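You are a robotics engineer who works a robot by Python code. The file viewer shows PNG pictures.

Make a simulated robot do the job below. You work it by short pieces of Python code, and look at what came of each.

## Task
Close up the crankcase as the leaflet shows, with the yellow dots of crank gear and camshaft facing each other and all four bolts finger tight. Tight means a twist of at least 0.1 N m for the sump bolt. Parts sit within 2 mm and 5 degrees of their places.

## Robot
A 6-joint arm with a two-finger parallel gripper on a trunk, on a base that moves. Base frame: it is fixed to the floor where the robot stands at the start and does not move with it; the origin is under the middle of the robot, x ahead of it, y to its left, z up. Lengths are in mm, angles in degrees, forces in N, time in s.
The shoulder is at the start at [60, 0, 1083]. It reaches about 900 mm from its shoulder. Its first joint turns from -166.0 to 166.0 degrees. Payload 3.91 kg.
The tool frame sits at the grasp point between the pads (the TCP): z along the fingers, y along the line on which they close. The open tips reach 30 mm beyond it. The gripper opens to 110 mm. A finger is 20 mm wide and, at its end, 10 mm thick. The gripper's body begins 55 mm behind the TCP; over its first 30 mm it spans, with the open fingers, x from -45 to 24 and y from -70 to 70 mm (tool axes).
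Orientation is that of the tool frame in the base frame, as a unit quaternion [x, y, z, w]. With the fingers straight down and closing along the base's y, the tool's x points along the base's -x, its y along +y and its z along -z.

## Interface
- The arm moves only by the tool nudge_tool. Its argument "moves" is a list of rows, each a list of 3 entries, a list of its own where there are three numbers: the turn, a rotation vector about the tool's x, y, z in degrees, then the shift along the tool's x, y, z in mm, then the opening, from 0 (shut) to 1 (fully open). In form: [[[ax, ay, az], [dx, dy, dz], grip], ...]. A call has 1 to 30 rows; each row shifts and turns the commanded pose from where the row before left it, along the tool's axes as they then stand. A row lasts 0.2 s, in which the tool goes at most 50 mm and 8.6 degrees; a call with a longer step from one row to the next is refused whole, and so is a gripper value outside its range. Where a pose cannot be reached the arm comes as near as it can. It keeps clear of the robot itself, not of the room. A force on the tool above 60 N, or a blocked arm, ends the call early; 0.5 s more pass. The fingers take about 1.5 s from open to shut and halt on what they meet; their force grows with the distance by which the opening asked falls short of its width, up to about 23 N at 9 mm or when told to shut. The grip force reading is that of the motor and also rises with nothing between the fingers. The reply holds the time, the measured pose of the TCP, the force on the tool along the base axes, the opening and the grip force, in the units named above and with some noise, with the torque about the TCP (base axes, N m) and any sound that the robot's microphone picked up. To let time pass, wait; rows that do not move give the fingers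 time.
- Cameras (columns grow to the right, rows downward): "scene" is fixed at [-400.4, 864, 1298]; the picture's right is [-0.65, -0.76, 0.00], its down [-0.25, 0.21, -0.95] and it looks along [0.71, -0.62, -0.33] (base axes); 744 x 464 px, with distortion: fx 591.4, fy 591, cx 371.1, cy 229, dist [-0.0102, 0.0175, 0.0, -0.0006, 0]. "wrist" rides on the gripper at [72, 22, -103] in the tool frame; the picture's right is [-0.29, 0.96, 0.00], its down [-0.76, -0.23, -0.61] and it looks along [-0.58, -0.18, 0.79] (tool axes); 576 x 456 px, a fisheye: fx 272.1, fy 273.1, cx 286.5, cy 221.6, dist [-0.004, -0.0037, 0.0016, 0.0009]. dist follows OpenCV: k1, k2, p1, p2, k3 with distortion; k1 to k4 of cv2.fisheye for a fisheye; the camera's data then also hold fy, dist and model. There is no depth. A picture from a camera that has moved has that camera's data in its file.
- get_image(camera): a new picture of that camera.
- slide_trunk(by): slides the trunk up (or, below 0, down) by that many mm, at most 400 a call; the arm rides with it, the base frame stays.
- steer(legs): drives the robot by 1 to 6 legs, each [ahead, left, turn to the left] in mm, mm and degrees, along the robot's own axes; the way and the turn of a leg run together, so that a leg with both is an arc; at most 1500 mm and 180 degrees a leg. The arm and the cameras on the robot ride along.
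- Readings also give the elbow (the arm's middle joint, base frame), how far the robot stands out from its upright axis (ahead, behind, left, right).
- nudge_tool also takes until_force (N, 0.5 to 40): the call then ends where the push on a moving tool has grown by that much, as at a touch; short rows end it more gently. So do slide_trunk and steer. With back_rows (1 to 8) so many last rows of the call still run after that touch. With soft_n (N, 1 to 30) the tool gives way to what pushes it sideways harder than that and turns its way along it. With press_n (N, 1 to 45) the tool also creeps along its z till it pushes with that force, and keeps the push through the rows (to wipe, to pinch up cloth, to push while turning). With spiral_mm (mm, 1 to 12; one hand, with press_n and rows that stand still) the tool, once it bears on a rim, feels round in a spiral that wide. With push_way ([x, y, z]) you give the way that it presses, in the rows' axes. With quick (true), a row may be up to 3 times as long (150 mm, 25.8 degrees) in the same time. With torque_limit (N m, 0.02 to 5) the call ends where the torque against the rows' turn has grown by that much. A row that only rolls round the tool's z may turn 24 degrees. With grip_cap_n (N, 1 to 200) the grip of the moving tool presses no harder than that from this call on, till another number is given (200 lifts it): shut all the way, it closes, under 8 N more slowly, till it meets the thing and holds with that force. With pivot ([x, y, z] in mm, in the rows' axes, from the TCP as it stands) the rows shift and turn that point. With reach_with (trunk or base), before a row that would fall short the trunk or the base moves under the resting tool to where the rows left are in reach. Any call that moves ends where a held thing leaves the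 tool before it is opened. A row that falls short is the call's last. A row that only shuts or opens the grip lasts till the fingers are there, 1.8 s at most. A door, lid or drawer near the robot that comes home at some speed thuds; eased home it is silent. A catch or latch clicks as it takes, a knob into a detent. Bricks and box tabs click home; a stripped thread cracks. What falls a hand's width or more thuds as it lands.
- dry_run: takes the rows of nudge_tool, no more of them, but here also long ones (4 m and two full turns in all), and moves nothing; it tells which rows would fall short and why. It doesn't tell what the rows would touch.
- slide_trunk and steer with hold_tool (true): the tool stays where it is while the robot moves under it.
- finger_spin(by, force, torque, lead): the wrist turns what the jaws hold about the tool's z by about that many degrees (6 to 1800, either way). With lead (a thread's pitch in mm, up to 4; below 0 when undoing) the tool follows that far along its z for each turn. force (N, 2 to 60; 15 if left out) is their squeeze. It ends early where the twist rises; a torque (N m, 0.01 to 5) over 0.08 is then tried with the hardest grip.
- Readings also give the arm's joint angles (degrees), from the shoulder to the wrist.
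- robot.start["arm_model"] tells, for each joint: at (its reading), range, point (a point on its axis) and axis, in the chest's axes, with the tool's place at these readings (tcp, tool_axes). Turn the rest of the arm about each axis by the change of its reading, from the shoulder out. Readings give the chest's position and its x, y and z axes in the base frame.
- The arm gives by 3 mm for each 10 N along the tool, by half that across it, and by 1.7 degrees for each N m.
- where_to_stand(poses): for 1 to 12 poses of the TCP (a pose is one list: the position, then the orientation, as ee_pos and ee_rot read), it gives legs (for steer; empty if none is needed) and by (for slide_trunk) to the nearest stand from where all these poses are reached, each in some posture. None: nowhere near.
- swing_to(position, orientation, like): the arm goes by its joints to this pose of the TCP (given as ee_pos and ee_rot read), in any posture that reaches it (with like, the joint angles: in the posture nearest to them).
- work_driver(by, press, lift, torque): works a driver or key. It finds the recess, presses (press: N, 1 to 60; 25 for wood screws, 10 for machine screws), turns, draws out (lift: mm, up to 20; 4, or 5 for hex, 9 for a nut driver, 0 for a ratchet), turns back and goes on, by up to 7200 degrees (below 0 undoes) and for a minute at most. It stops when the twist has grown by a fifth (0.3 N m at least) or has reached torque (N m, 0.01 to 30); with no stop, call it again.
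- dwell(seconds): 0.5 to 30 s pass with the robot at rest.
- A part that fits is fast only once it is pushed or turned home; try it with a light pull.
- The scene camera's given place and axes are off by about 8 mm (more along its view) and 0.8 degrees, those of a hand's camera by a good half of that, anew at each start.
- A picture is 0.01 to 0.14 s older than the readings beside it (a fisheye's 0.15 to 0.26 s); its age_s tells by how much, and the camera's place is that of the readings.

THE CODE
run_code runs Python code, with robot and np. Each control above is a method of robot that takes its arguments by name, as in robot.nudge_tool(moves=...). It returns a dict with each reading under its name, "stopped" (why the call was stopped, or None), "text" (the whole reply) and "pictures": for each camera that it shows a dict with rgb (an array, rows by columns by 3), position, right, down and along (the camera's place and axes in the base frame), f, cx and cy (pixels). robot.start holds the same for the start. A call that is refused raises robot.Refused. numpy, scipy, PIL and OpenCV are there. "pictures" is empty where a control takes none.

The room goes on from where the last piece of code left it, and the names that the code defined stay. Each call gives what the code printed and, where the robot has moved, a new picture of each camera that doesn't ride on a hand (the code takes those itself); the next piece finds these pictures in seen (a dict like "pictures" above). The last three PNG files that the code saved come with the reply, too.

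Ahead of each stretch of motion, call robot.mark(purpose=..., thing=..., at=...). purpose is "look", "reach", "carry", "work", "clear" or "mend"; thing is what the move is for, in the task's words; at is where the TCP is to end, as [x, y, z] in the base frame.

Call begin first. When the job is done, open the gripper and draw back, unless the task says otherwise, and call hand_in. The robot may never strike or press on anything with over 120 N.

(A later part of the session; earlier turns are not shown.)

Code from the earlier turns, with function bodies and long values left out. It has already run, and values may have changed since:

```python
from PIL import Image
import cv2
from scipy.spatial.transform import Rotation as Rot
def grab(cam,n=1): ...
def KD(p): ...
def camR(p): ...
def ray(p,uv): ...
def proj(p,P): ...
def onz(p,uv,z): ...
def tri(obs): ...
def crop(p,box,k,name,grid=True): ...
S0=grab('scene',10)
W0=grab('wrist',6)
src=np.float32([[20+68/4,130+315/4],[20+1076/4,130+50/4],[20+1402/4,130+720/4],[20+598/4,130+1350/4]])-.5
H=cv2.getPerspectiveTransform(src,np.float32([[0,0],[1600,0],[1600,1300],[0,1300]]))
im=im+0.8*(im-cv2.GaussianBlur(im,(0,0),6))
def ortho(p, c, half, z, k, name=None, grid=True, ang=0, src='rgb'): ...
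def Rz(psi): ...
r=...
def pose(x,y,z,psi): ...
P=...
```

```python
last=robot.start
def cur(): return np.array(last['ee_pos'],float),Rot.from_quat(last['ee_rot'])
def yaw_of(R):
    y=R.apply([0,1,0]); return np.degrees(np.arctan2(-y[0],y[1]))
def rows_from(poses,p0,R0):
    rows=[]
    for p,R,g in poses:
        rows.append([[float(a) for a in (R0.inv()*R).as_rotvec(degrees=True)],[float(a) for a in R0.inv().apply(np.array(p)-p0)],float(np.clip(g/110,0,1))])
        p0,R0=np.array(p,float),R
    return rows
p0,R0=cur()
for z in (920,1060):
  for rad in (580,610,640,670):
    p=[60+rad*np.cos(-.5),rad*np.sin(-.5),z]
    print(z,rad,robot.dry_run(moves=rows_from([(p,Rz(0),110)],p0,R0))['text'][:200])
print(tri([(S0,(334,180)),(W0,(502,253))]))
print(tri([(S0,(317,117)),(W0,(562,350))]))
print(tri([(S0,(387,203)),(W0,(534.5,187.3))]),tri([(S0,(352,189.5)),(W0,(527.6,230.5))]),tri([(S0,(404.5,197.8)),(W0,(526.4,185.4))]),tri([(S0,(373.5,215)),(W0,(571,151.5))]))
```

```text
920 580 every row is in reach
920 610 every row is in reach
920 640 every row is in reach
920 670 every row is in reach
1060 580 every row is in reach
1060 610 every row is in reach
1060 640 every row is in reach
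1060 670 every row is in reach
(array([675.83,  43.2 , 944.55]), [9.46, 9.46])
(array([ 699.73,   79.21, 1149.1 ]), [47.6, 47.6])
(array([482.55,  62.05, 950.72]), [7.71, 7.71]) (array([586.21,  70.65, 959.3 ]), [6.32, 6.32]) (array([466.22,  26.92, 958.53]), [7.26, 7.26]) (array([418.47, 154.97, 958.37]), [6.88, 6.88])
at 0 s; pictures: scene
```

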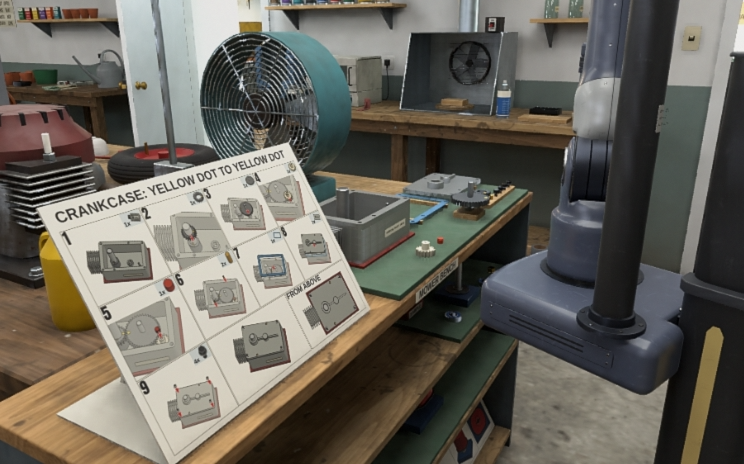

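```python
VIEWS={'w0':W0}
LOG=[]
def show(r,tag=''):
    global last
    last=r; LOG.append((tag,{k:v for k,v in r.items() if k!='pictures'}))
    R=Rot.from_quat(r['ee_rot'])
    print(tag,'t',r['t'],'pos',r['ee_pos'],'yaw %.2f'%yaw_of(R),'tilt',np.degrees(R.apply([0,0,1])[:2]),'F',r['wrist_force'],'T',r['torque'],'w',r['gripper_width'],'gf',r['finger_force'],'stop',r['stopped'])
    ex=[k for k in r if k not in robot.start]
    if ex: print('   ',{k:r[k] for k in ex})
    return r
def snap(n):
    VIEWS[n]=grab('wrist'); VIEWS[n]['ee']=cur(); VIEWS[n]['w']=last['gripper_width']; return VIEWS[n]
robot.mark(purpose='reach',thing='crank gear',at=[520,-330,1060])
r=show(robot.steer(legs=[[42,-150,0]])); print(r['text'])
p=snap('w1'); Image.fromarray(p['rgb']).resize((1152,912),Image.LANCZOS).save('a.png')
```

```text
t 1.7 pos [313.1, -499.8, 1165.6] yaw -0.11 tilt [0. 0.] F [-0.8, 0.2, -1.0] T [0.01, 0.0, -0.01] w 109.9 gf 0.1 stop None
t: 1.7
ee_pos: [313.1, -499.8, 1165.6]
ee_rot: [0.001, 1.0, 0.0, 0.0]
wrist_force: [-0.8, 0.2, -1.0]
torque: [0.01, 0.0, -0.01]
gripper_width: 109.9
finger_force: 0.1
joint angles: [58.3, 16.8, 0.0, 79.9, 0.0, 83.3, -58.3]
elbow: [142.3, -217.1, 1439.9]
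trunk travel left (down, up): [-523.0, 67.0]
robot x, y, heading: [40.4, -154.5, -0.2]
stands out: [327.0, 296.0, 296.0, 416.0]
chest position: [41.8, -153.4, 1082.5]
chest axes: [[1.0, -0.0011, -0.0002], [0.0011, 1.0, 0.0003], [0.0002, -0.0003, 1.0]]
at 2 s; pictures: scene, a.png
```

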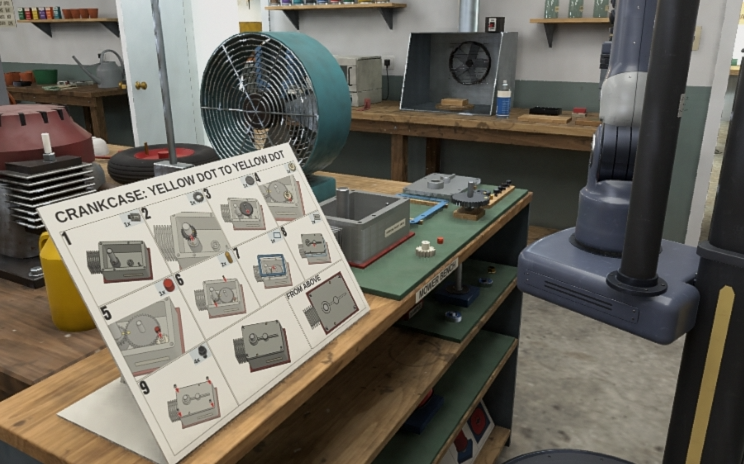

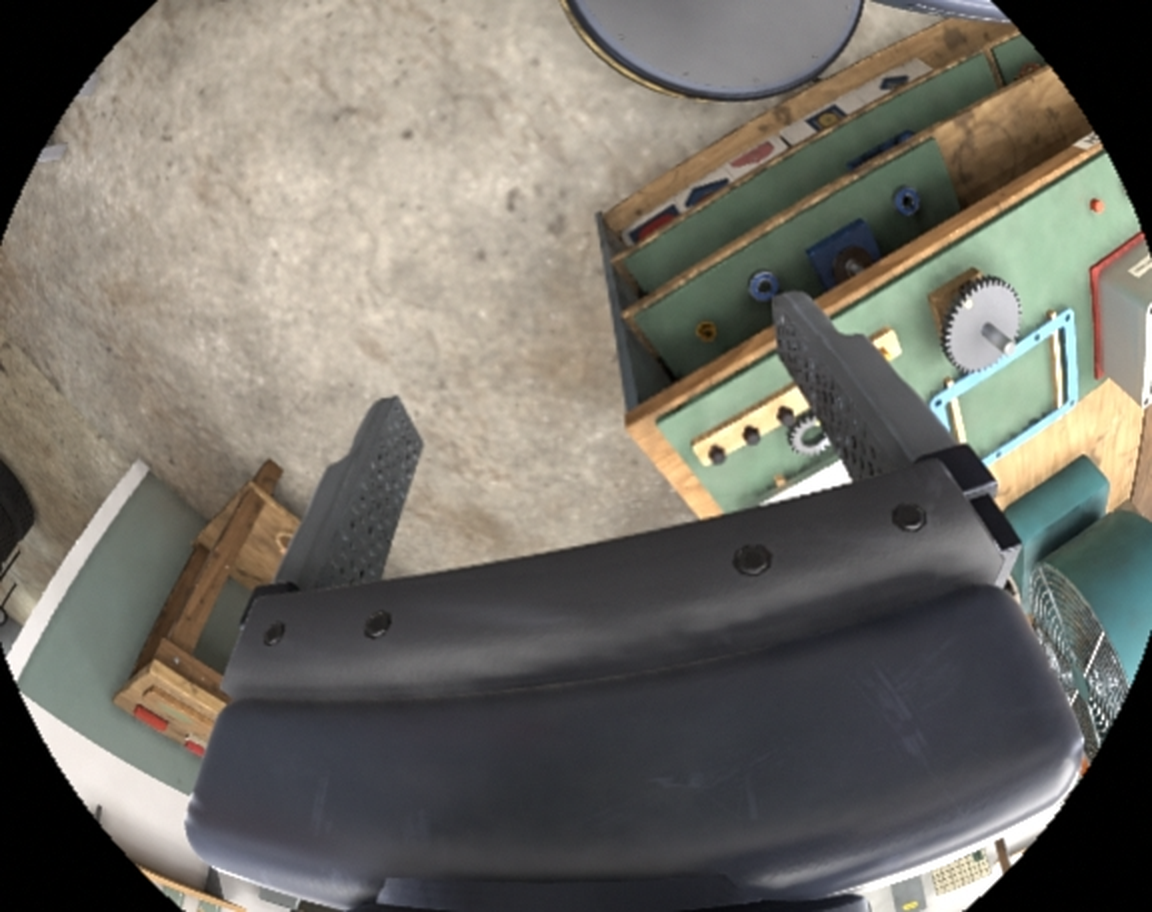

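```python
from scipy.spatial.transform import Slerp
GW=110.
def plan(wps,step=40.,ang=7.5,blend=0.,g=None,start=None):
    """wps: list of (pos, yaw|Rot[, opening]); returns dense poses. yaw is unwrapped (number)."""
    p0,R0=start if start else cur()
    global YAW
    y0=yaw_of(R0); y0+=360*np.round((YAW-y0)/360)
    def split(R,yref):
        y=yaw_of(R); y+=360*np.round((yref-y)/360); return y,(R*Rz(y).inv()).as_rotvec(degrees=True)
    y0,t0=split(R0,y0)
    K=[np.r_[p0,y0,t0,GW]]
    for w in wps:
        if isinstance(w[1],Rot): y,t=split(w[1],K[-1][3])
        else: y,t=w[1],np.zeros(3)
        K.append(np.r_[w[0],y,t,w[2] if len(w)>2 else K[-1][7]])
    K=np.array(K)
    cost=lambda d: np.maximum(np.linalg.norm(d[...,:3],axis=-1)/step,np.linalg.norm(d[...,3:7],axis=-1)/ang)
    D=[K[0]]
    for i in range(1,len(K)-1):
        a,b=K[i-1]-K[i],K[i+1]-K[i]
        fa=min(.5,blend/max(np.linalg.norm(a[:3]),1e-6)); fb=min(.5,blend/max(np.linalg.norm(b[:3]),1e-6))
        for t in np.linspace(0,1,12): D.append(K[i]+(1-t)**2*fa*a+t**2*fb*b)
    D.append(K[-1]); D=np.array(D)
    s=np.r_[0,np.cumsum(cost(np.diff(D,axis=0))+1e-9)]
    n=max(1,int(np.ceil(s[-1]-1e-6)))
    if n>=3:
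        wt=np.r_[.5,np.ones(n-1),.5]
    else: wt=np.ones(n)
    ss=np.cumsum(wt)/wt.sum()*s[-1]
    Q=np.array([np.interp(ss,s,D[:,j]) for j in range(8)]).T
    return [(q[:3],Rot.from_rotvec(q[4:7],degrees=True)*Rz(q[3]),q[7]) for q in Q],K[-1]
YAW=0.
def go(wps,step=40.,ang=7.5,blend=25.,still=0,tag='',**kw):
    global YAW,GW
    poses,end=plan(wps,step,ang,blend)
    rows=rows_from(poses,*cur())
    rows+=[[[0,0,0],[0,0,0],rows[-1][2]]]*still
    for i in range(0,len(rows),30):
        r=show(robot.nudge_tool(moves=rows[i:i+30],**kw),tag)
        if r['stopped']: break
    YAW=end[3]; GW=end[7]
    return r
def full(p,name='a.png'): Image.fromarray(p['rgb']).resize((1152,912),Image.LANCZOS).save(name)
robot.mark(purpose='reach',thing='crank gear',at=[570,-345,1050])
r=go([((570,-345,1050),5,75)]); print(r['text'],r['pictures'].keys())
p=snap('w2'); full(p); ortho(p,(590,-250),(190,250),890,3,'b.png')
```

```text
t 5.0 pos [570.8, -345.0, 1052.6] yaw 4.93 tilt [-0.    0.11] F [-0.2, -0.9, 0.0] T [0.0, -0.03, 0.02] w 74.0 gf 0.1 stop None
    {"joints allow a turn about the tool's z of": [200.0, -140.0]}
t: 5.0
ee_pos: [570.8, -345.0, 1052.6]
ee_rot: [-0.043, 0.999, 0.001, 0.0]
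wrist_force: [-0.2, -0.9, 0.0]
torque: [0.0, -0.03, 0.02]
gripper_width: 74.0
finger_force: 0.1
joint angles: [22.3, 37.3, 0.0, 70.7, 0.2, 72.1, -27.3]
elbow: [282.8, -226.4, 1391.0]
joints allow a turn about the tool's z of: [200.0, -140.0]
trunk travel left (down, up): [-523.0, 67.0]
robot x, y, heading: [40.4, -154.4, -0.2]
stands out: [581.0, 296.0, 296.0, 296.0]
chest position: [43.2, -151.7, 1082.1]
chest axes: [[1.0, -0.0011, -0.0008], [0.0011, 1.0, 0.0], [0.0008, 0.0, 1.0]] dict_keys([])
at 5 s; pictures: scene, a.png, b.png
```

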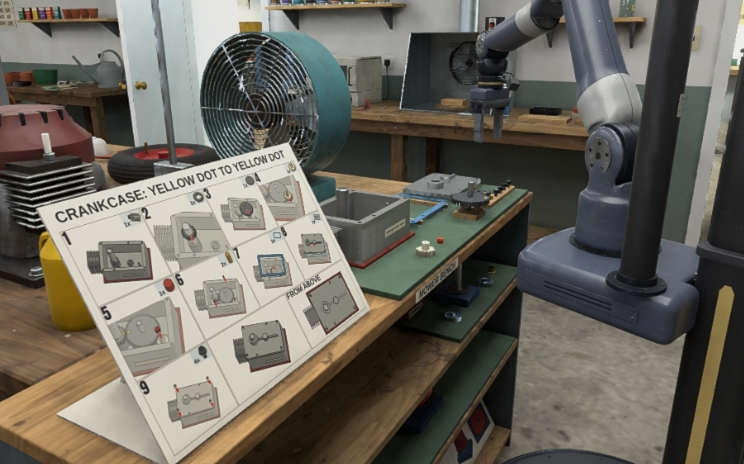

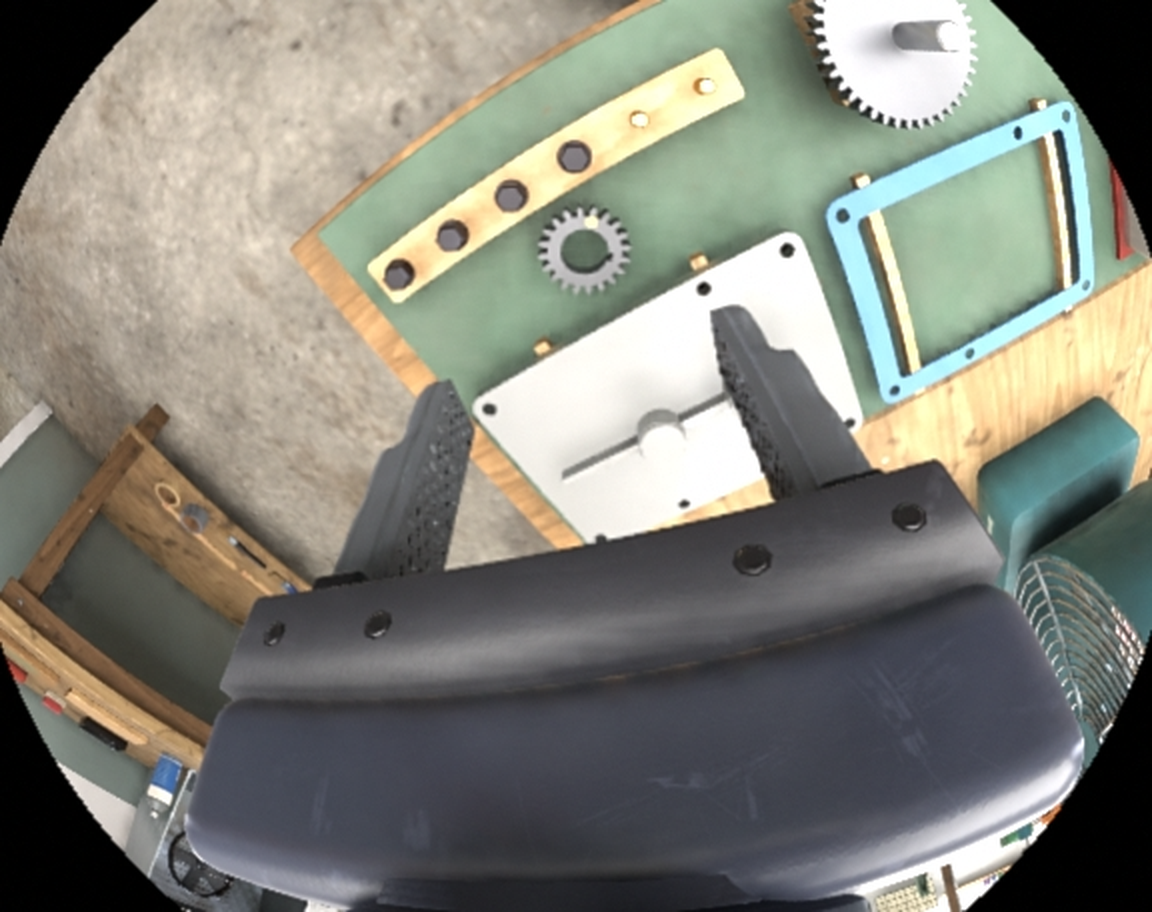

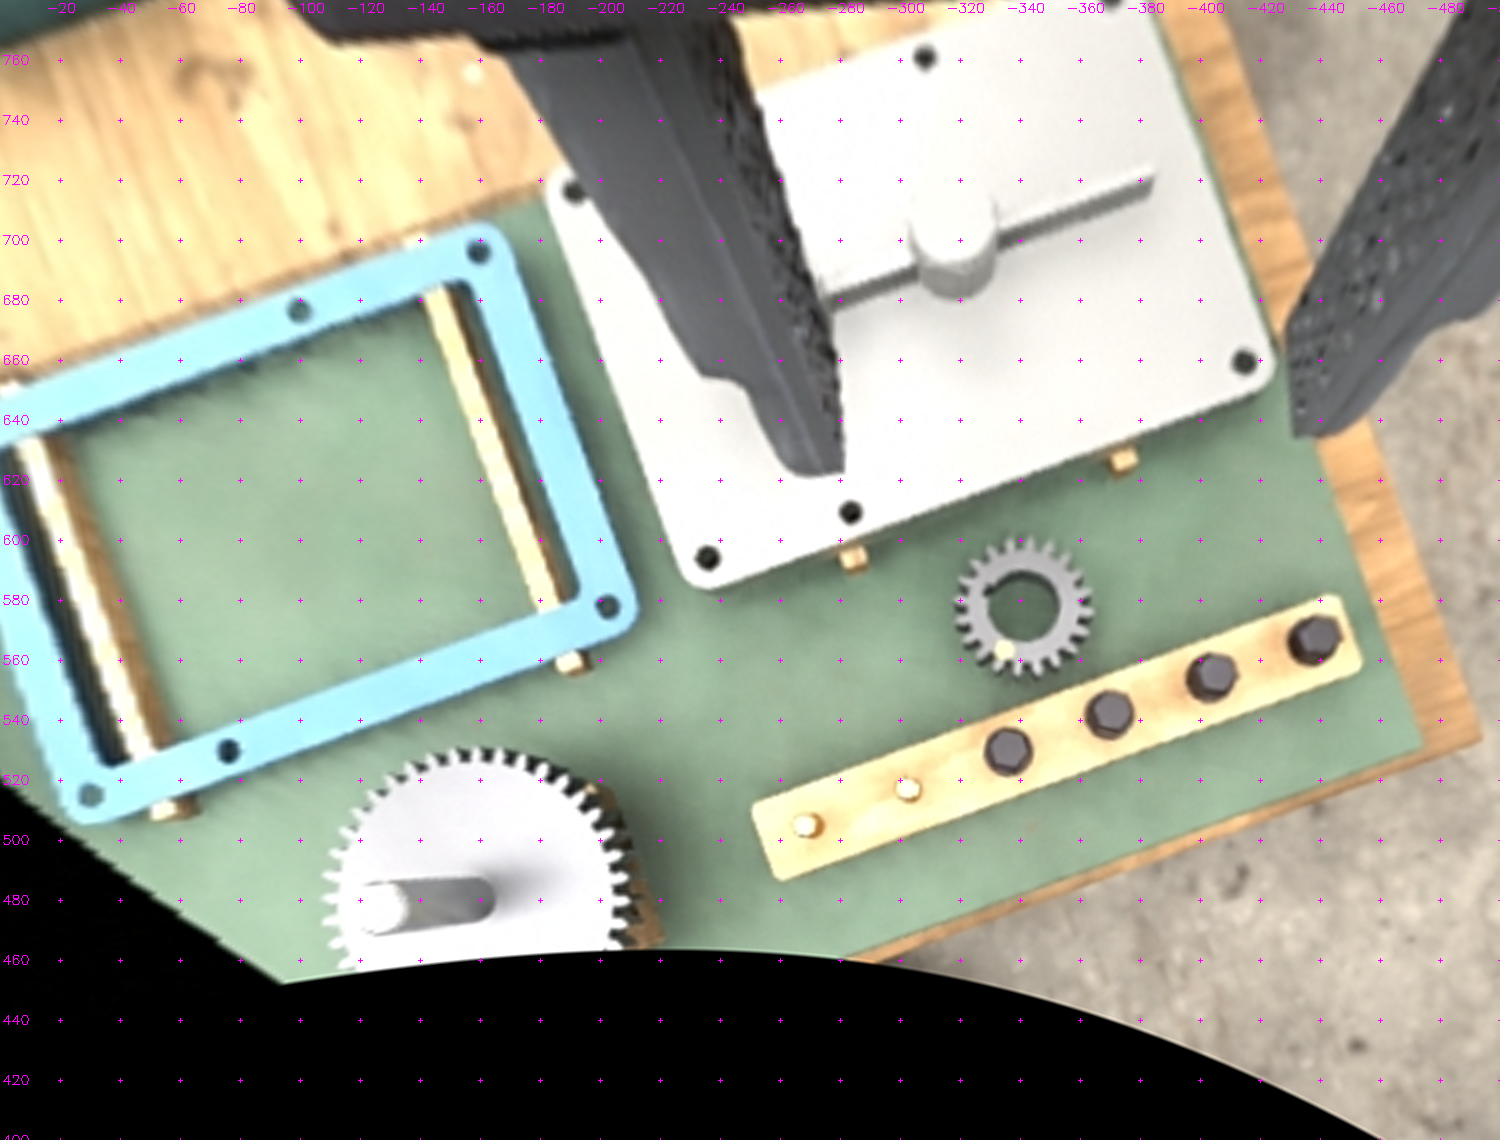

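```python
from scipy.optimize import least_squares
from scipy.ndimage import map_coordinates, gaussian_filter1d
def samp(p,P,ch=None):
    P=np.asarray(P,float); uv=proj(p,P.reshape(-1,3))
    im=p['rgb'].astype(np.float32)@np.array(ch if ch is not None else [1/3,1/3,1/3],np.float32)
    return map_coordinates(im,[uv[:,1],uv[:,0]],order=3,mode='nearest').reshape(P.shape[:-1])
def circ(p,c,r,sign=1,dr=2.,ch=None,arc=(0,360),fixr=False,it=3):
    c=np.array(c,float); a=np.radians(np.linspace(arc[0],arc[1],48,endpoint=False))
    for k in range(it):
        rs=np.linspace(max(r-dr,.2),r+dr,61)
        P=np.stack([c[0]+np.outer(np.cos(a),rs),c[1]+np.outer(np.sin(a),rs),np.full((len(a),len(rs)),c[2])],-1)
        I=samp(p,P,ch); G=gaussian_filter1d(I,2,axis=1,order=1,mode='nearest'); G=np.abs(G) if sign==0 else G*sign
        j=G.argmax(1); re=rs[j]; E=np.c_[c[0]+re*np.cos(a),c[1]+re*np.sin(a)]
        f=lambda x: np.hypot(*(E-x[:2]).T)-(r if fixr else x[2])
        s=least_squares(f,[c[0],c[1],r],loss='cauchy',f_scale=.2); c[:2]=s.x[:2]
        if not fixr: r=s.x[2]
    return c,r,float(np.median(np.abs(s.fun)))
def blob(p,uv,rad,sign=-1,ch=None):
    im=p['rgb'].astype(float)@np.array(ch if ch is not None else [1/3]*3); u,v=uv
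    Y,X=np.mgrid[:im.shape[0],:im.shape[1]]
    for i in range(6):
        d=np.hypot(X-u,Y-v); m=d<rad; I=sign*im[m]; lo=np.median(sign*im[(d<rad+.7)&(d>rad-.7)]); hi=I.max()
        w=np.clip((I-(lo+.2*(hi-lo)))/(.5*(hi-lo)),0,1); u=(w*X[m]).sum()/w.sum(); v=(w*Y[m]).sum()/w.sum()
    return np.array([u,v])
V=VIEWS
OBS={}
def add(n,v,uv,rad=None,**k):
    uv=np.array(uv,float)
    if rad: uv=blob(V[v],uv,rad,**k)
    OBS[(n,v)]=uv
add('gNR','w0',(401.5,234.4),3);add('gNR','w1',(468.5,202.5),2.3);add('gNR','w2',(421,107.5),5)
add('gNL','w0',(479.8,188),2.7);add('gNL','w1',(534,157.5),2);add('gNL','w2',(533,58),3.5)
add('gND','w1',(521,166),2);add('gND','w2',(508.5,66),4)
add('gFL','w1',(535.5,199),2);add('gFL','w2',(542.5,142.5),3)
add('cNL','w0',(385.5,246.5),3);add('cNL','w2',(393.3,124.7),6)
add('dot','w0',(334.5,245),2.5,sign=1,ch=[.5,.5,-.5]);add('dot','w2',(295.5,111),5,sign=1,ch=[.5,.5,-.5])
for n in ['gNR','gNL','gND','gFL','cNL','dot']:
    print(n,tri([(V[v],uv) for (m,v),uv in OBS.items() if m==n]))
print('matcorner',tri([(V['w0'],(257,245)),(V['w1'],(329,211)),(V['w2'],(160,118))]))
print('fanbase',tri([(V['w1'],(553,240)),(V['w2'],(568,220)),(V['w0'],(512,267))]),tri([(V['w1'],(542,228)),(V['w2'],(549.5,199)),(V['w0'],(502,252))]))
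ortho(V['w2'],(578,-341),40,890,12,'a.png'); crop(seen['scene'],(440,20,560,220),6,'b.png')
```

```text
gNR (array([ 579.99, -201.18,  884.02]), [0.26, 1.63, 1.39])
gNL (array([515.83, -23.72, 883.38]), [0.92, 1.64, 0.77])
gND (array([528.27, -72.89, 895.45]), [6.3, 6.3])
gFL (array([633.19,  13.43, 888.51]), [1.07, 1.07])
cNL (array([ 592.11, -238.16,  894.43]), [0.48, 0.48])
dot (array([ 564.35, -335.97,  886.13]), [0.99, 0.99])
matcorner (array([ 536.35, -486.64,  866.3 ]), [1.11, 0.62, 0.6])
fanbase (array([769.7 , 118.92, 921.18]), [3.1, 2.73, 0.37]) (array([764.45, 113.64, 867.24]), [2.6, 1.44, 1.52])
at 5 s; pictures: a.png, b.png
```

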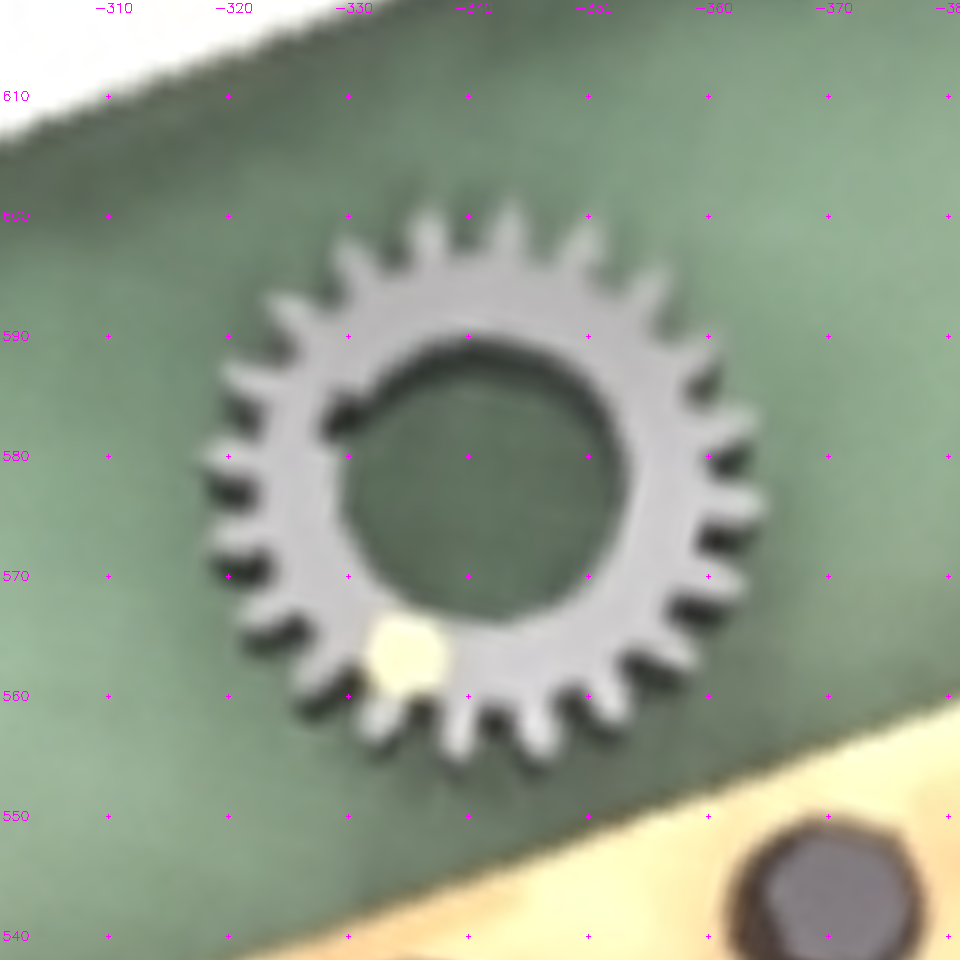

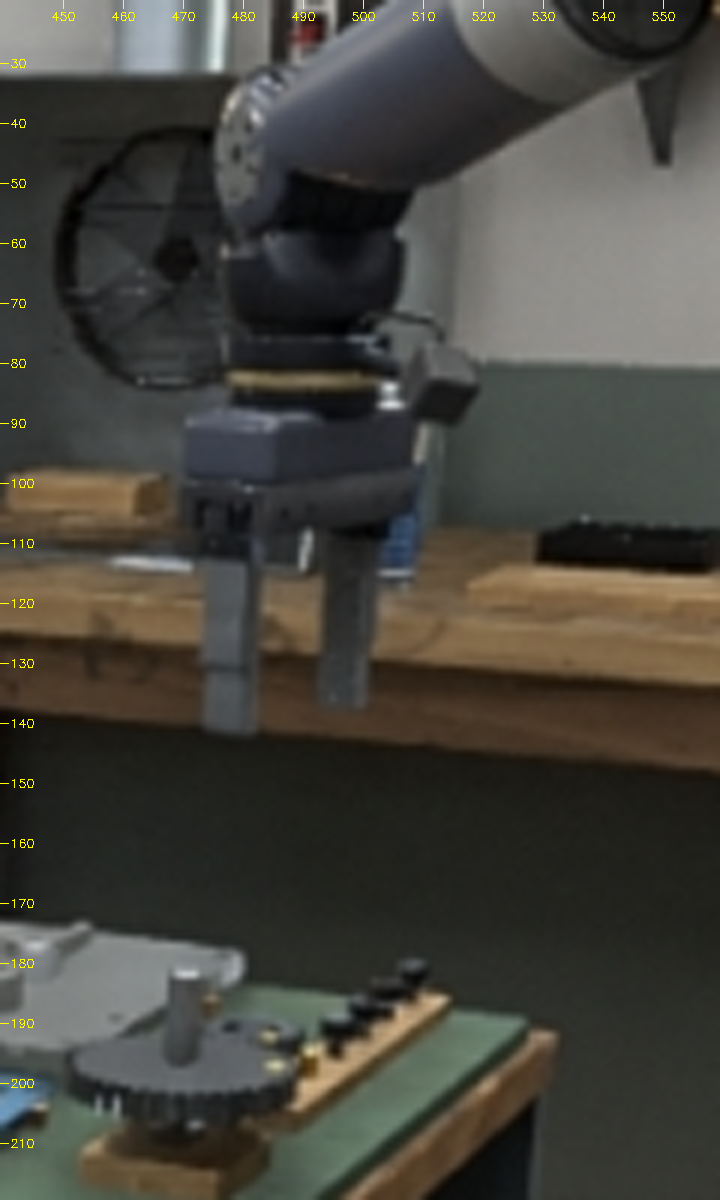

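```python
del OBS[('gND','w1')]
robot.mark(purpose='reach',thing='crank gear',at=[580,-342,903])
r=go([((580,-342,950),2.2,58)])
p=snap('w3'); full(p); ortho(p,(578,-341),40,884,12,'b.png'); crop(p,(190,130,400,270),7,'c.png')
for n in ['w0','w1','w2','w3']:
    v=V[n]; e=v.get('ee',(np.array(robot.start['ee_pos']),Rot.from_quat(robot.start['ee_rot'])))
    v['ee']=e
    print(e[1].inv().apply(v['position']-e[0]), (e[1].inv()*Rot.from_matrix(camR(v))).as_rotvec(degrees=True))
```

```text
t 6.2 pos [579.4, -342.9, 949.9] yaw 2.64 tilt [0. 0.] F [0.5, 0.3, 0.2] T [0.03, -0.01, 0.01] w 57.6 gf 0.2 stop None
    {"joints allow a turn about the tool's z of": [190.0, -140.0]}
[  72.1   22.7 -103.2] [-25.83 -34.72 102.54]
[  70.54   22.26 -103.7 ] [-25.73 -34.75 102.46]
[  72.85   21.24 -102.66] [-25.8  -34.66 102.62]
[  71.94   22.43 -102.7 ] [-25.65 -34.73 102.6 ]
at 6 s; pictures: scene, a.png, b.png, c.png
```

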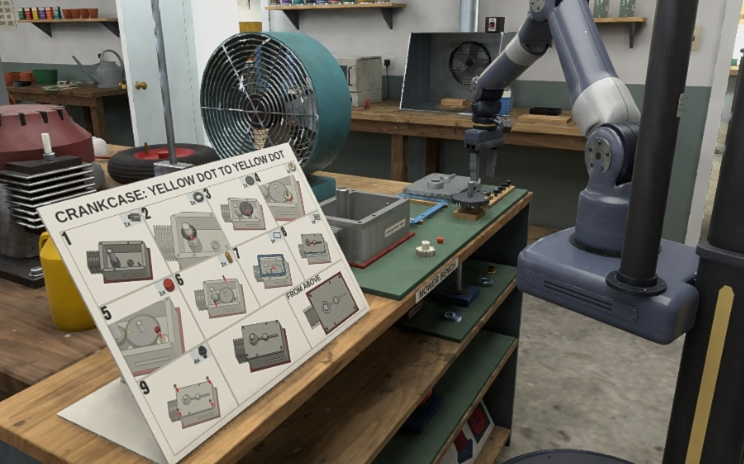

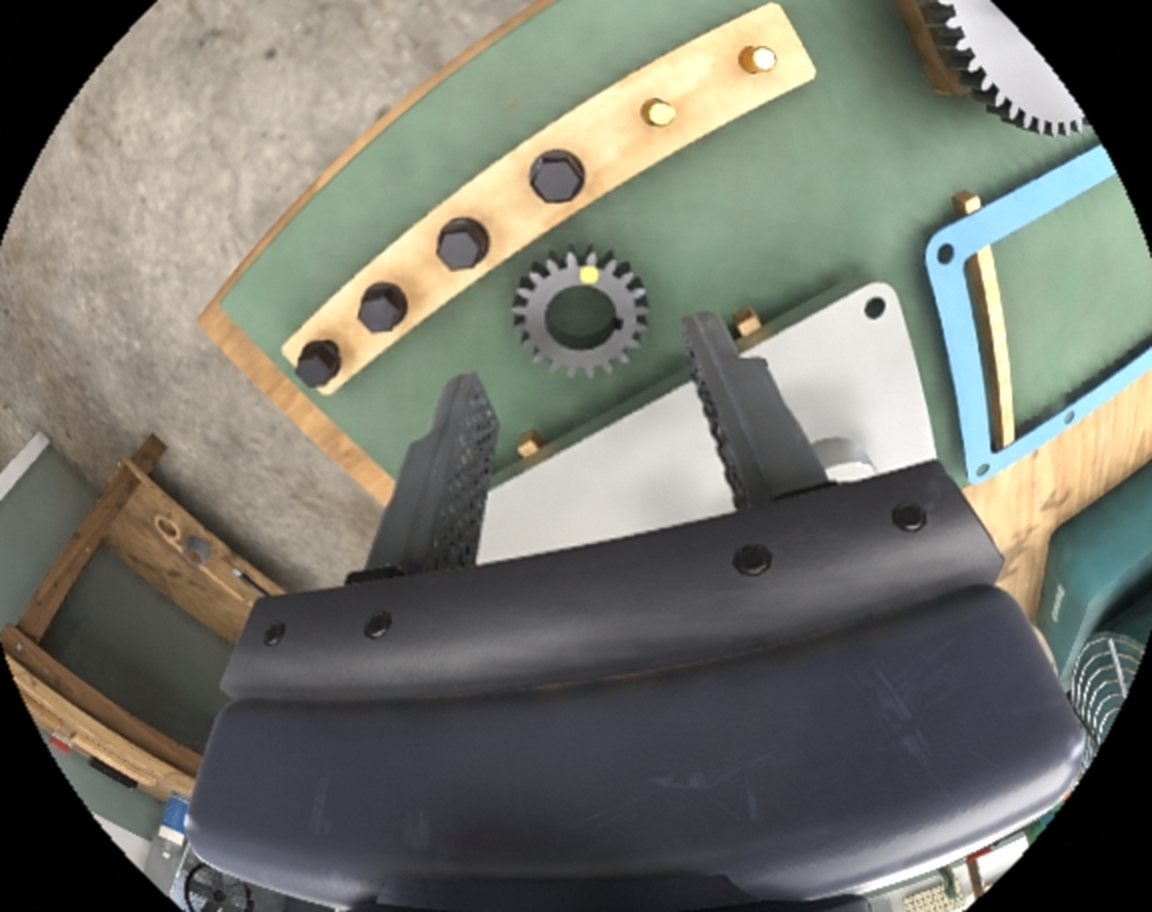

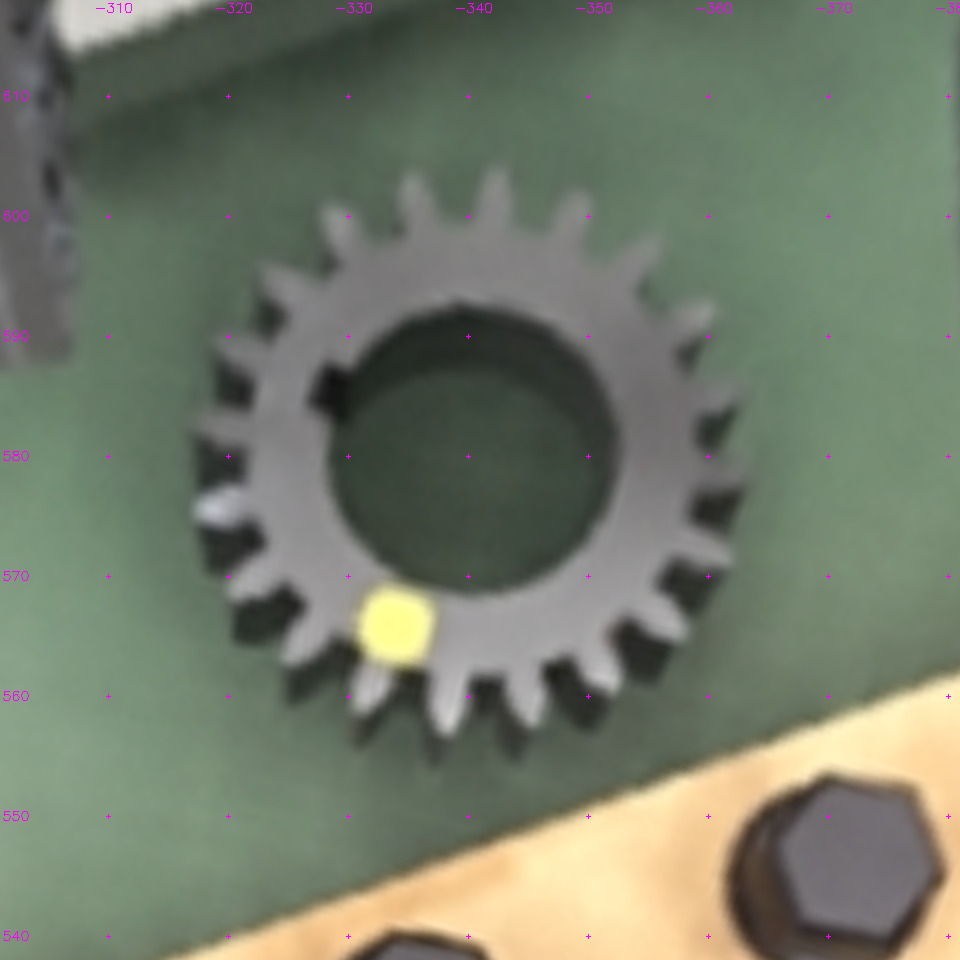

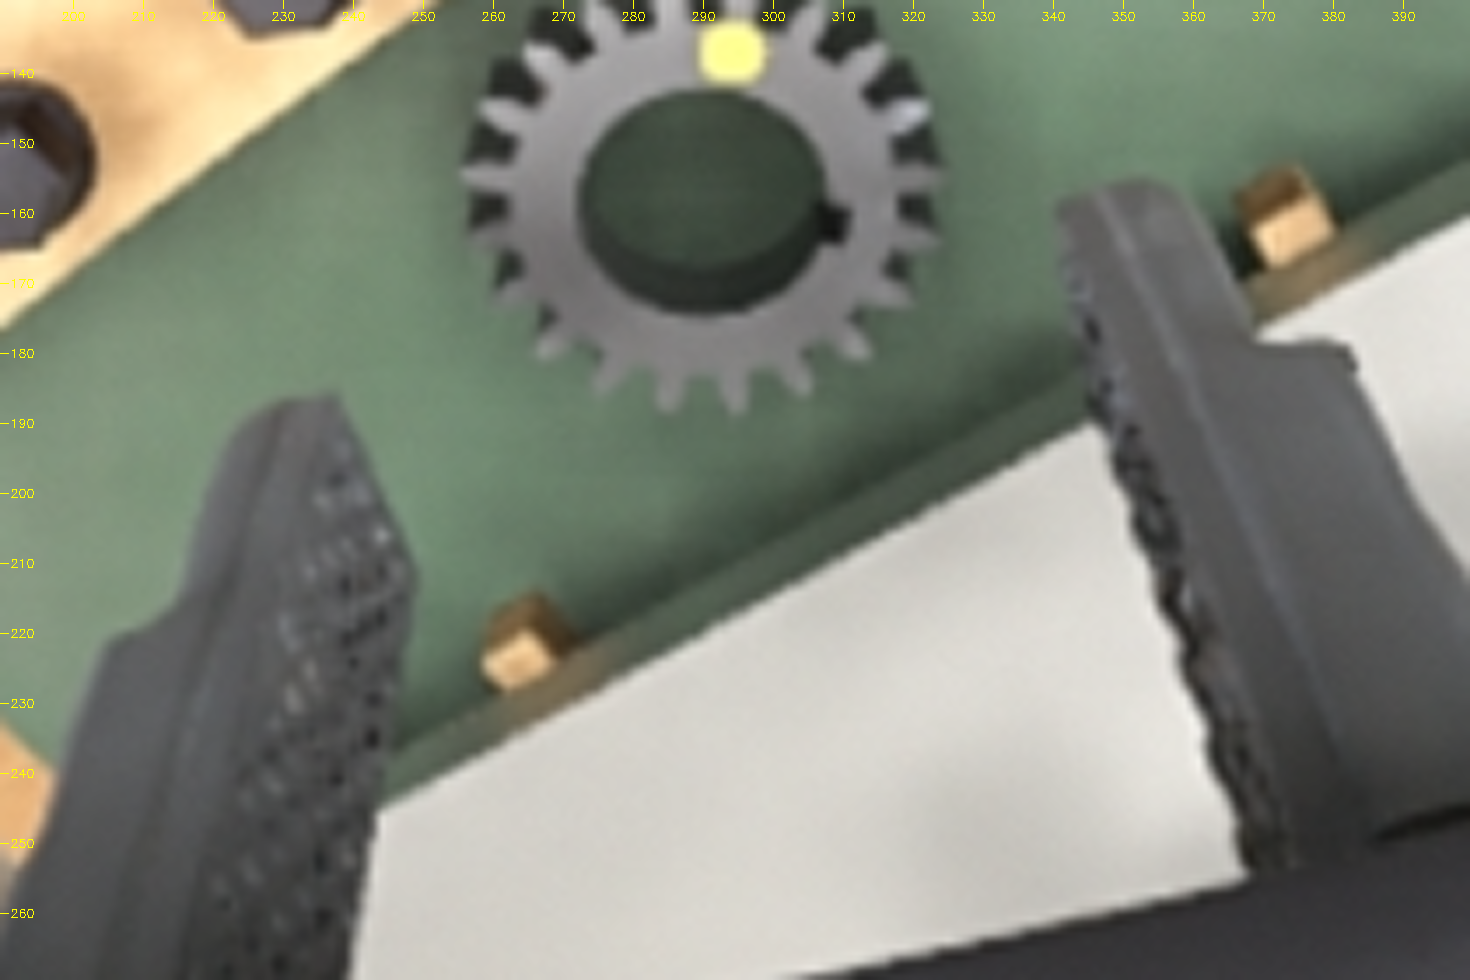

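```python
HE0_t=np.array([72.0,22.0,-103.0])
HE0_R=Rot.from_rotvec([-25.75,-34.715,102.56],degrees=True)
HE=[HE0_t.copy(),HE0_R]
def mkcam(v,pos,R,he=None):
    he=he or HE; q=dict(v); M=(R*he[1]).as_matrix()
    q['position']=np.array(pos)+R.apply(he[0]); q['right'],q['down'],q['along']=M.T; q['tool']=(np.array(pos),R); return q
def toolcam(v,he=None): return mkcam(v,np.zeros(3),Rot.identity(),he)
def meas_pose(v):
    R2=Rot.from_matrix(camR(v))*HE0_R.inv(); R=Rot.concatenate([v['ee'][1],R2]).mean([1,1.3])
    return (v['ee'][0]+v['position']-R2.apply(HE0_t))/2,R
V['w0']['w']=109.9
def overlay(p,pts,box,k,name,col=(255,0,0),lines=()):
    x0,y0,x1,y1=box
    im=cv2.resize(p['rgb'][y0:y1,x0:x1],None,fx=k,fy=k,interpolation=cv2.INTER_CUBIC).copy()
    f=lambda P:((proj(p,P)-[x0,y0]+.5)*k).astype(np.int32)
    if len(pts):
        for u in f(pts): cv2.drawMarker(im,(int(u[0]),int(u[1])),col,0,7,1)
    for L in lines: cv2.polylines(im,[f(L)],False,(0,255,0),1)
    st=10 if k>=5 else 20
    for x in range((x0//st+1)*st,x1,st):
        X=int((x-x0+.5)*k); cv2.line(im,(X,0),(X,8),(255,255,0),1); cv2.putText(im,str(x),(X-12,20),0,.4,(255,255,0),1)
    for y in range((y0//st+1)*st,y1,st):
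        Y=int((y-y0+.5)*k); cv2.line(im,(0,Y),(8,Y),(255,255,0),1); cv2.putText(im,str(y),(10,Y+4),0,.4,(255,255,0),1)
    if name: Image.fromarray(im).save(name)
    return im
def fing(w): return [np.array([[10,s*w/2,z] for z in np.linspace(-40,30,8)]+[[-10,s*w/2,z] for z in np.linspace(30,-40,8)]) for s in (-1,1)]
for n,nm in (('w1','a.png'),('w2','b.png'),('w3','c.png')):
    overlay(toolcam(V[n]),[],(170,130,430,290),5,nm,lines=fing(V[n]['w']))
    print(proj(toolcam(V[n]),[[10,-V[n]['w']/2,30],[-10,-V[n]['w']/2,30],[10,V[n]['w']/2,30]]))
```

```text
[[193.2  194.83]
 [207.55 220.48]
 [379.01 144.27]]
[[219.48 186.55]
 [232.94 213.63]
 [347.3  151.59]]
[[232.31 182.64]
 [245.23 210.36]
 [332.53 155.18]]
at 6 s; pictures: a.png, b.png, c.png
```

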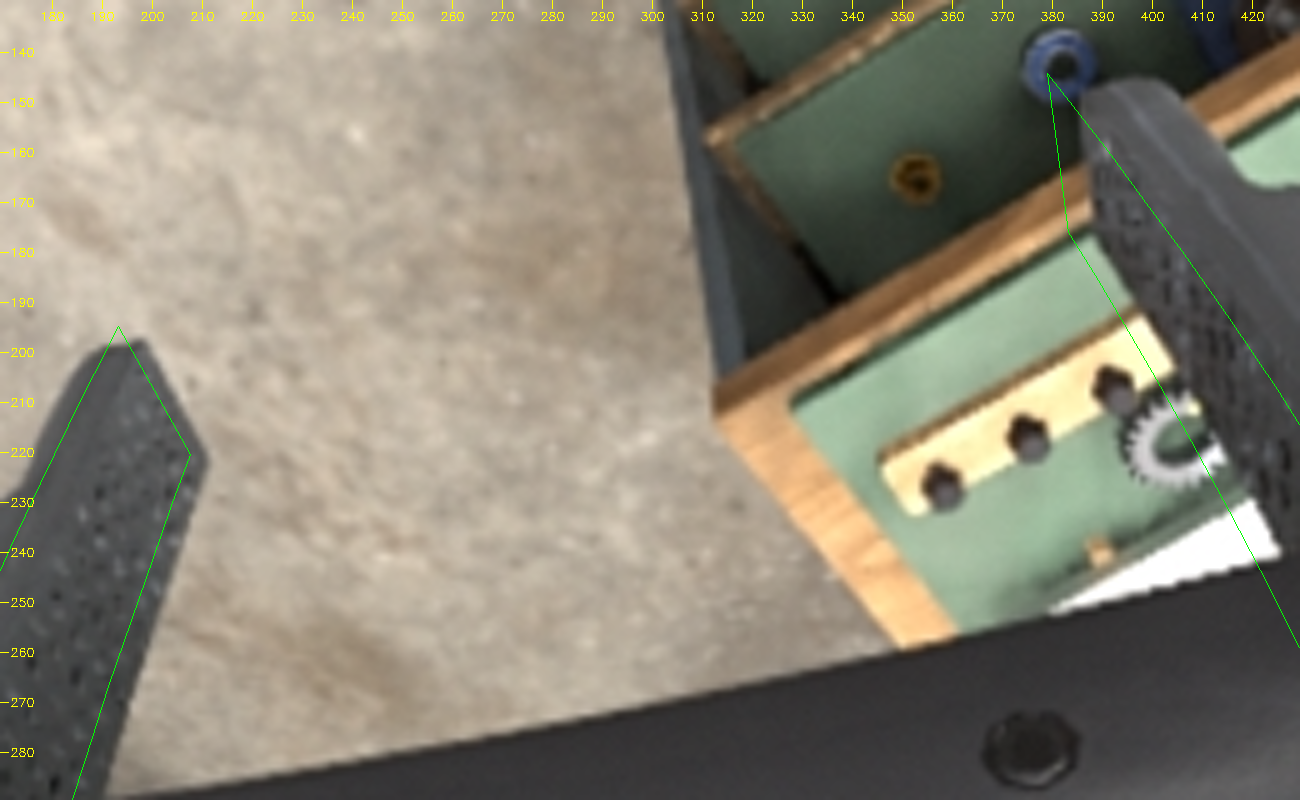

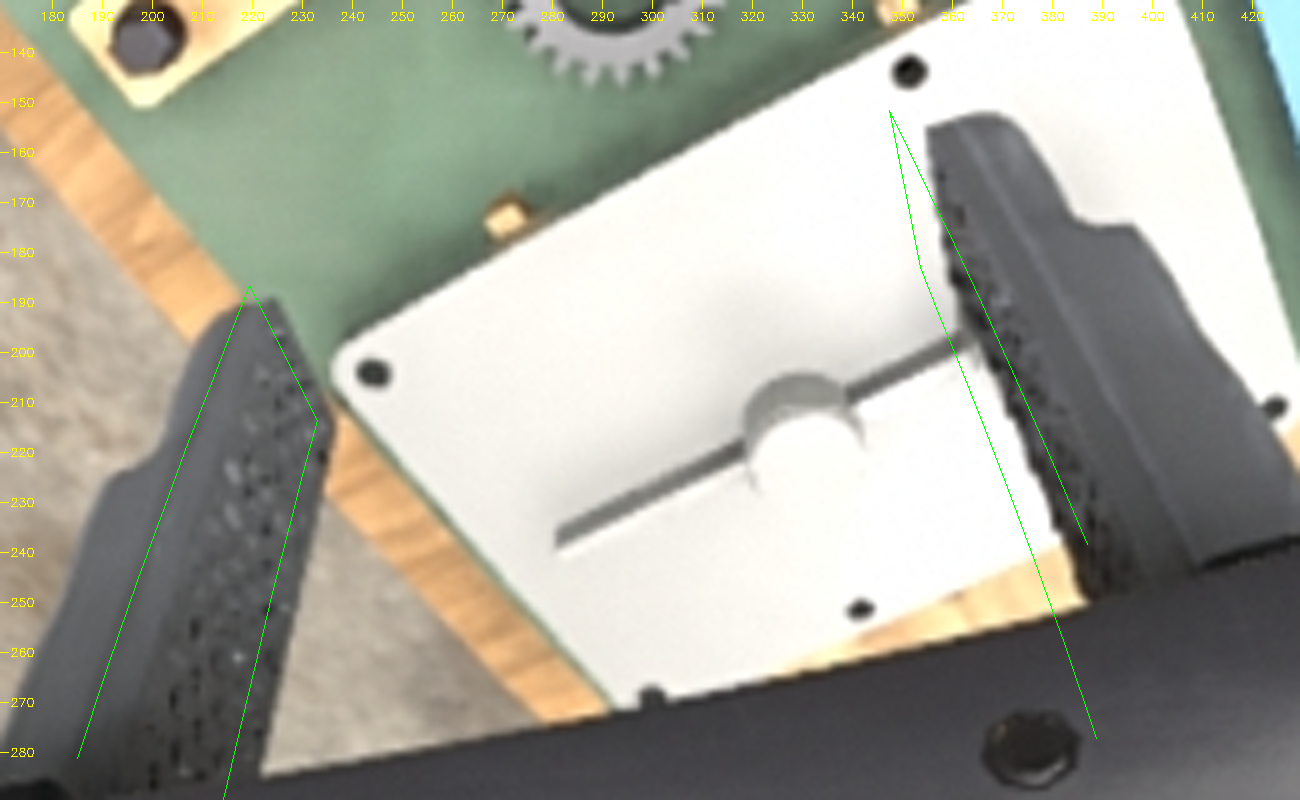

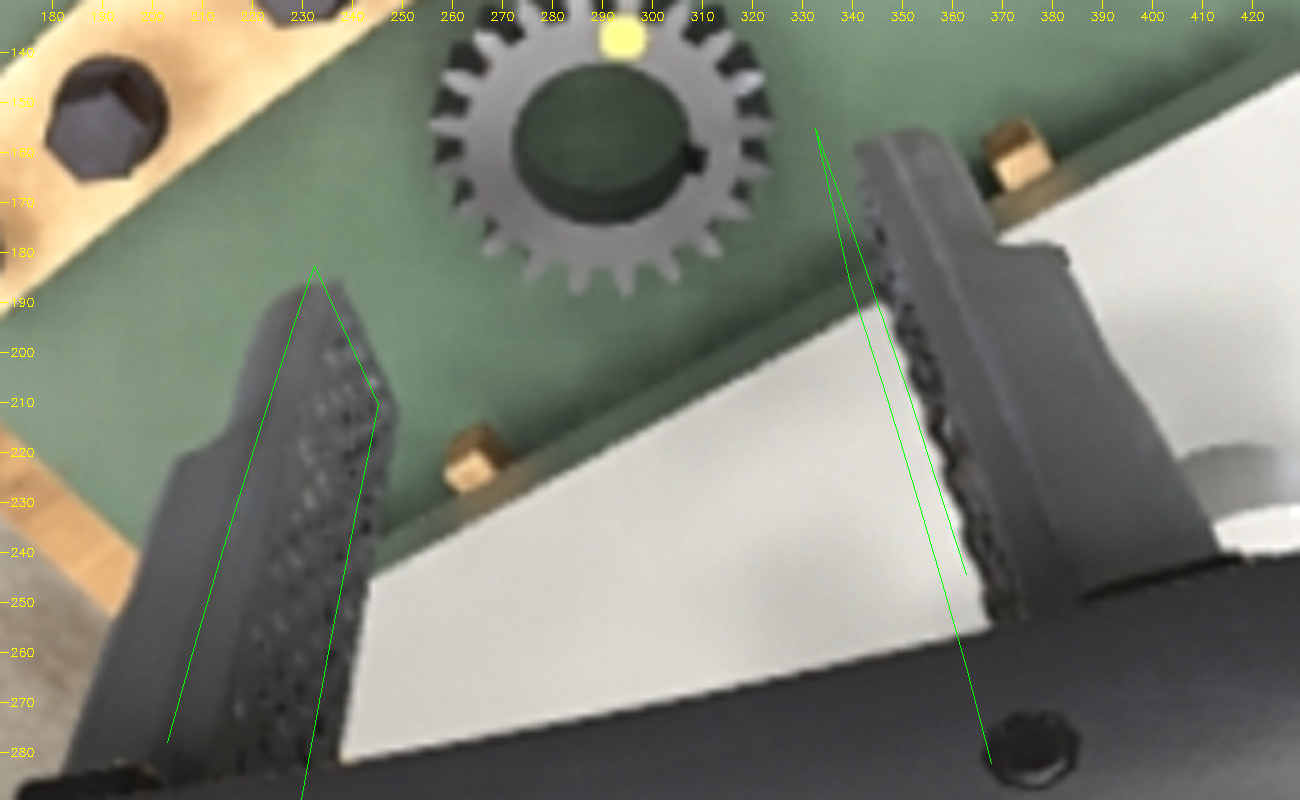

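```python
from scipy.sparse import lil_matrix
FOBS=[(109.9,(198.7,197.2),(211.5,221.6),(385.5,148.3)),(74.0,(224.2,189.0),(236.8,214.7),(354.7,155.2)),(57.6,(237.6,185.5),(249.5,211.6),(340.2,158.6))]
PT={}; POSE={}; EXTRA=[]; SIG={}
def C(n):
    v=V[n]; return mkcam(v,*(POSE[n] if n in POSE else meas_pose(v)))
def BA(verbose=True):
    global HE,FP
    cnt={}
    for (m,v) in OBS: cnt[m]=cnt.get(m,0)+1
    names=[m for m in cnt if cnt[m]>=2]; ob=[(m,v) for (m,v) in OBS if cnt[m]>=2]
    vs=[v for v in V if any(v==b for a,b in ob)]
    for m in names:
        if m not in PT: PT[m]=tri([(C(v),OBS[(a,v)]) for a,v in ob if a==m])[0]
    mp={v:meas_pose(V[v]) for v in vs}
    idx={v:[names.index(a) for a,b in ob if b==v] for v in vs}; uv={v:np.array([OBS[(a,b)] for a,b in ob if b==v]) for v in vs}
    sg={v:np.array([SIG.get(a,.25) for a,b in ob if b==v])[:,None] for v in vs}
    lite={v:{k:V[v][k] for k in ('f','fy','cx','cy','dist','model')} for v in vs}
    def un(x):
        he=[HE0_t+x[:3],HE0_R*Rot.from_rotvec(x[3:6],degrees=True)]
        d=x[9:9+6*len(vs)].reshape(-1,6)
        ps={v:(mp[v][0]+d[i,:3],Rot.from_rotvec(d[i,3:],degrees=True)*mp[v][1]) for i,v in enumerate(vs)}
        return he,d,ps,x[9+6*len(vs):].reshape(-1,3)
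    def f(x):
        he,d,ps,X=un(x); res=[x[:3]/3,x[3:6]/.35,x[6:9]/[.7,.5,.7],(d/[.55,.55,.55,.08,.08,.08]).ravel()]
        for v in vs:
            e=((proj(mkcam(lite[v],*ps[v],he),X[idx[v]])-uv[v])/sg[v]).ravel(); res.append(e/(1+(e/2.5)**2)**.25)
        tc=toolcam(lite[vs[0]],he); hw=10+x[6]; tz=30+x[7]
        for w,a,b,c in FOBS:
            h=(w+x[8])/2; res.append(((proj(tc,[[hw,-h,tz],[-hw,-h,tz],[hw,h,tz]])-[a,b,c])/.5).ravel())
        D=dict(zip(names,X))
        for e in EXTRA: res.append(np.atleast_1d(e(D,he,ps)).ravel())
        return np.concatenate(res)
    x0=np.r_[HE[0]-HE0_t,(HE0_R.inv()*HE[1]).as_rotvec(degrees=True),np.zeros(3+6*len(vs)),np.concatenate([PT[m] for m in names])]
    s=least_squares(f,x0,method='lm',max_nfev=12*len(x0),ftol=1e-5); he,d,ps,X=un(s.x); HE=he; POSE.update(ps); PT.update(zip(names,X)); FP=s.x[6:9]
    sd=np.sqrt(np.diag(np.linalg.pinv(s.jac.T@s.jac)))
    print('HE',s.x[:9],'sd',sd[:9],'cost',round(2*s.cost,1),len(s.fun)-len(x0))
    for i,v in enumerate(vs):
        e=np.linalg.norm(proj(C(v),X[idx[v]])-uv[v],axis=1)
        if verbose or i>=len(vs)-2: print(' ',v,d[i],'n',len(e),'rms %.2f'%np.sqrt((e**2).mean()),[(names[j],round(float(q),1)) for j,q in zip(idx[v],e) if q>.8])
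    if verbose:
        S=sd[9+6*len(vs):].reshape(-1,3)
        for j,m in enumerate(names): print('   ',m,X[j],S[j],cnt[m])
Y=[.5,.5,-1]
add('gNR','w3',(472,126),7);add('cNL','w3',(437,153),8);add('dot','w3',(294.2,137.2),7,sign=1,ch=[.5,.5,-.5])
add('gFR','w2',(446.5,194.7),4);add('gFR','w3',(491,234.5),4.5);add('gFD','w2',(484.5,176.3),3.5);add('gFD','w3',(534,208),4)
for v,z in (('w0',886),('w2',886),('w3',886)):
    c,r_,e=circ(C(v),(580,-342,z),12,1,dr=3); print(v,c,r_,e); OBS[('gear0',v)]=proj(C(v),c)[0]
SIG['matc']=.8
for v,uv in (('w0',(256.8,244.7)),('w1',(327.8,211)),('w2',(159.7,118)),('w3',(110,151))): add('matc',v,uv)
BA()
```

```text
w0 [ 578.24 -343.77  886.  ] 12.070268550696163 0.19689420170089722
w2 [ 579.57 -341.2   886.  ] 12.225063554485862 0.10311233569232314
w3 [ 579.71 -340.32  886.  ] 12.013207347853047 0.0986609929777531
HE [ 1.89 -3.62  0.23  0.16  0.29 -0.28 -0.56 -0.01  0.94] sd [0.57 0.42 0.96 0.14 0.13 0.13 0.14 0.49 0.5 ] cost 23.2 43
  w0 [-0.12  0.14 -0.22 -0.01  0.04  0.03] n 6 rms 0.24 []
  w1 [-0.07 -0.04  0.14  0.02 -0.01  0.03] n 4 rms 0.36 []
  w2 [ 0.64  0.1  -0.38 -0.02 -0.03 -0.02] n 9 rms 0.43 [('matc', 1.2)]
  w3 [-0.45 -0.2   0.46  0.04  0.01 -0.02] n 7 rms 0.21 []
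    gNR [ 578.83 -200.4   878.97] [0.89 0.84 1.6 ] 4
    gNL [512.25 -21.98 879.6 ] [1.08 1.29 1.83] 3
    gFL [633.87  22.59 880.38] [1.78 2.95 2.71] 2
    cNL [ 592.74 -238.09  887.82] [0.95 0.77 1.68] 3
    dot [ 564.53 -337.55  880.79] [0.85 0.54 1.83] 3
    gFR [ 701.05 -154.45  878.92] [1.91 1.63 2.3 ] 2
    gFD [680.16 -92.8  879.19] [1.81 2.14 2.38] 2
    gear0 [ 579.9  -344.05  879.78] [0.93 0.55 1.89] 3
    matc [ 535.1  -490.01  863.33] [1.04 1.24 1.98] 4
at 6 s; pictures: none, as the robot has not moved
```

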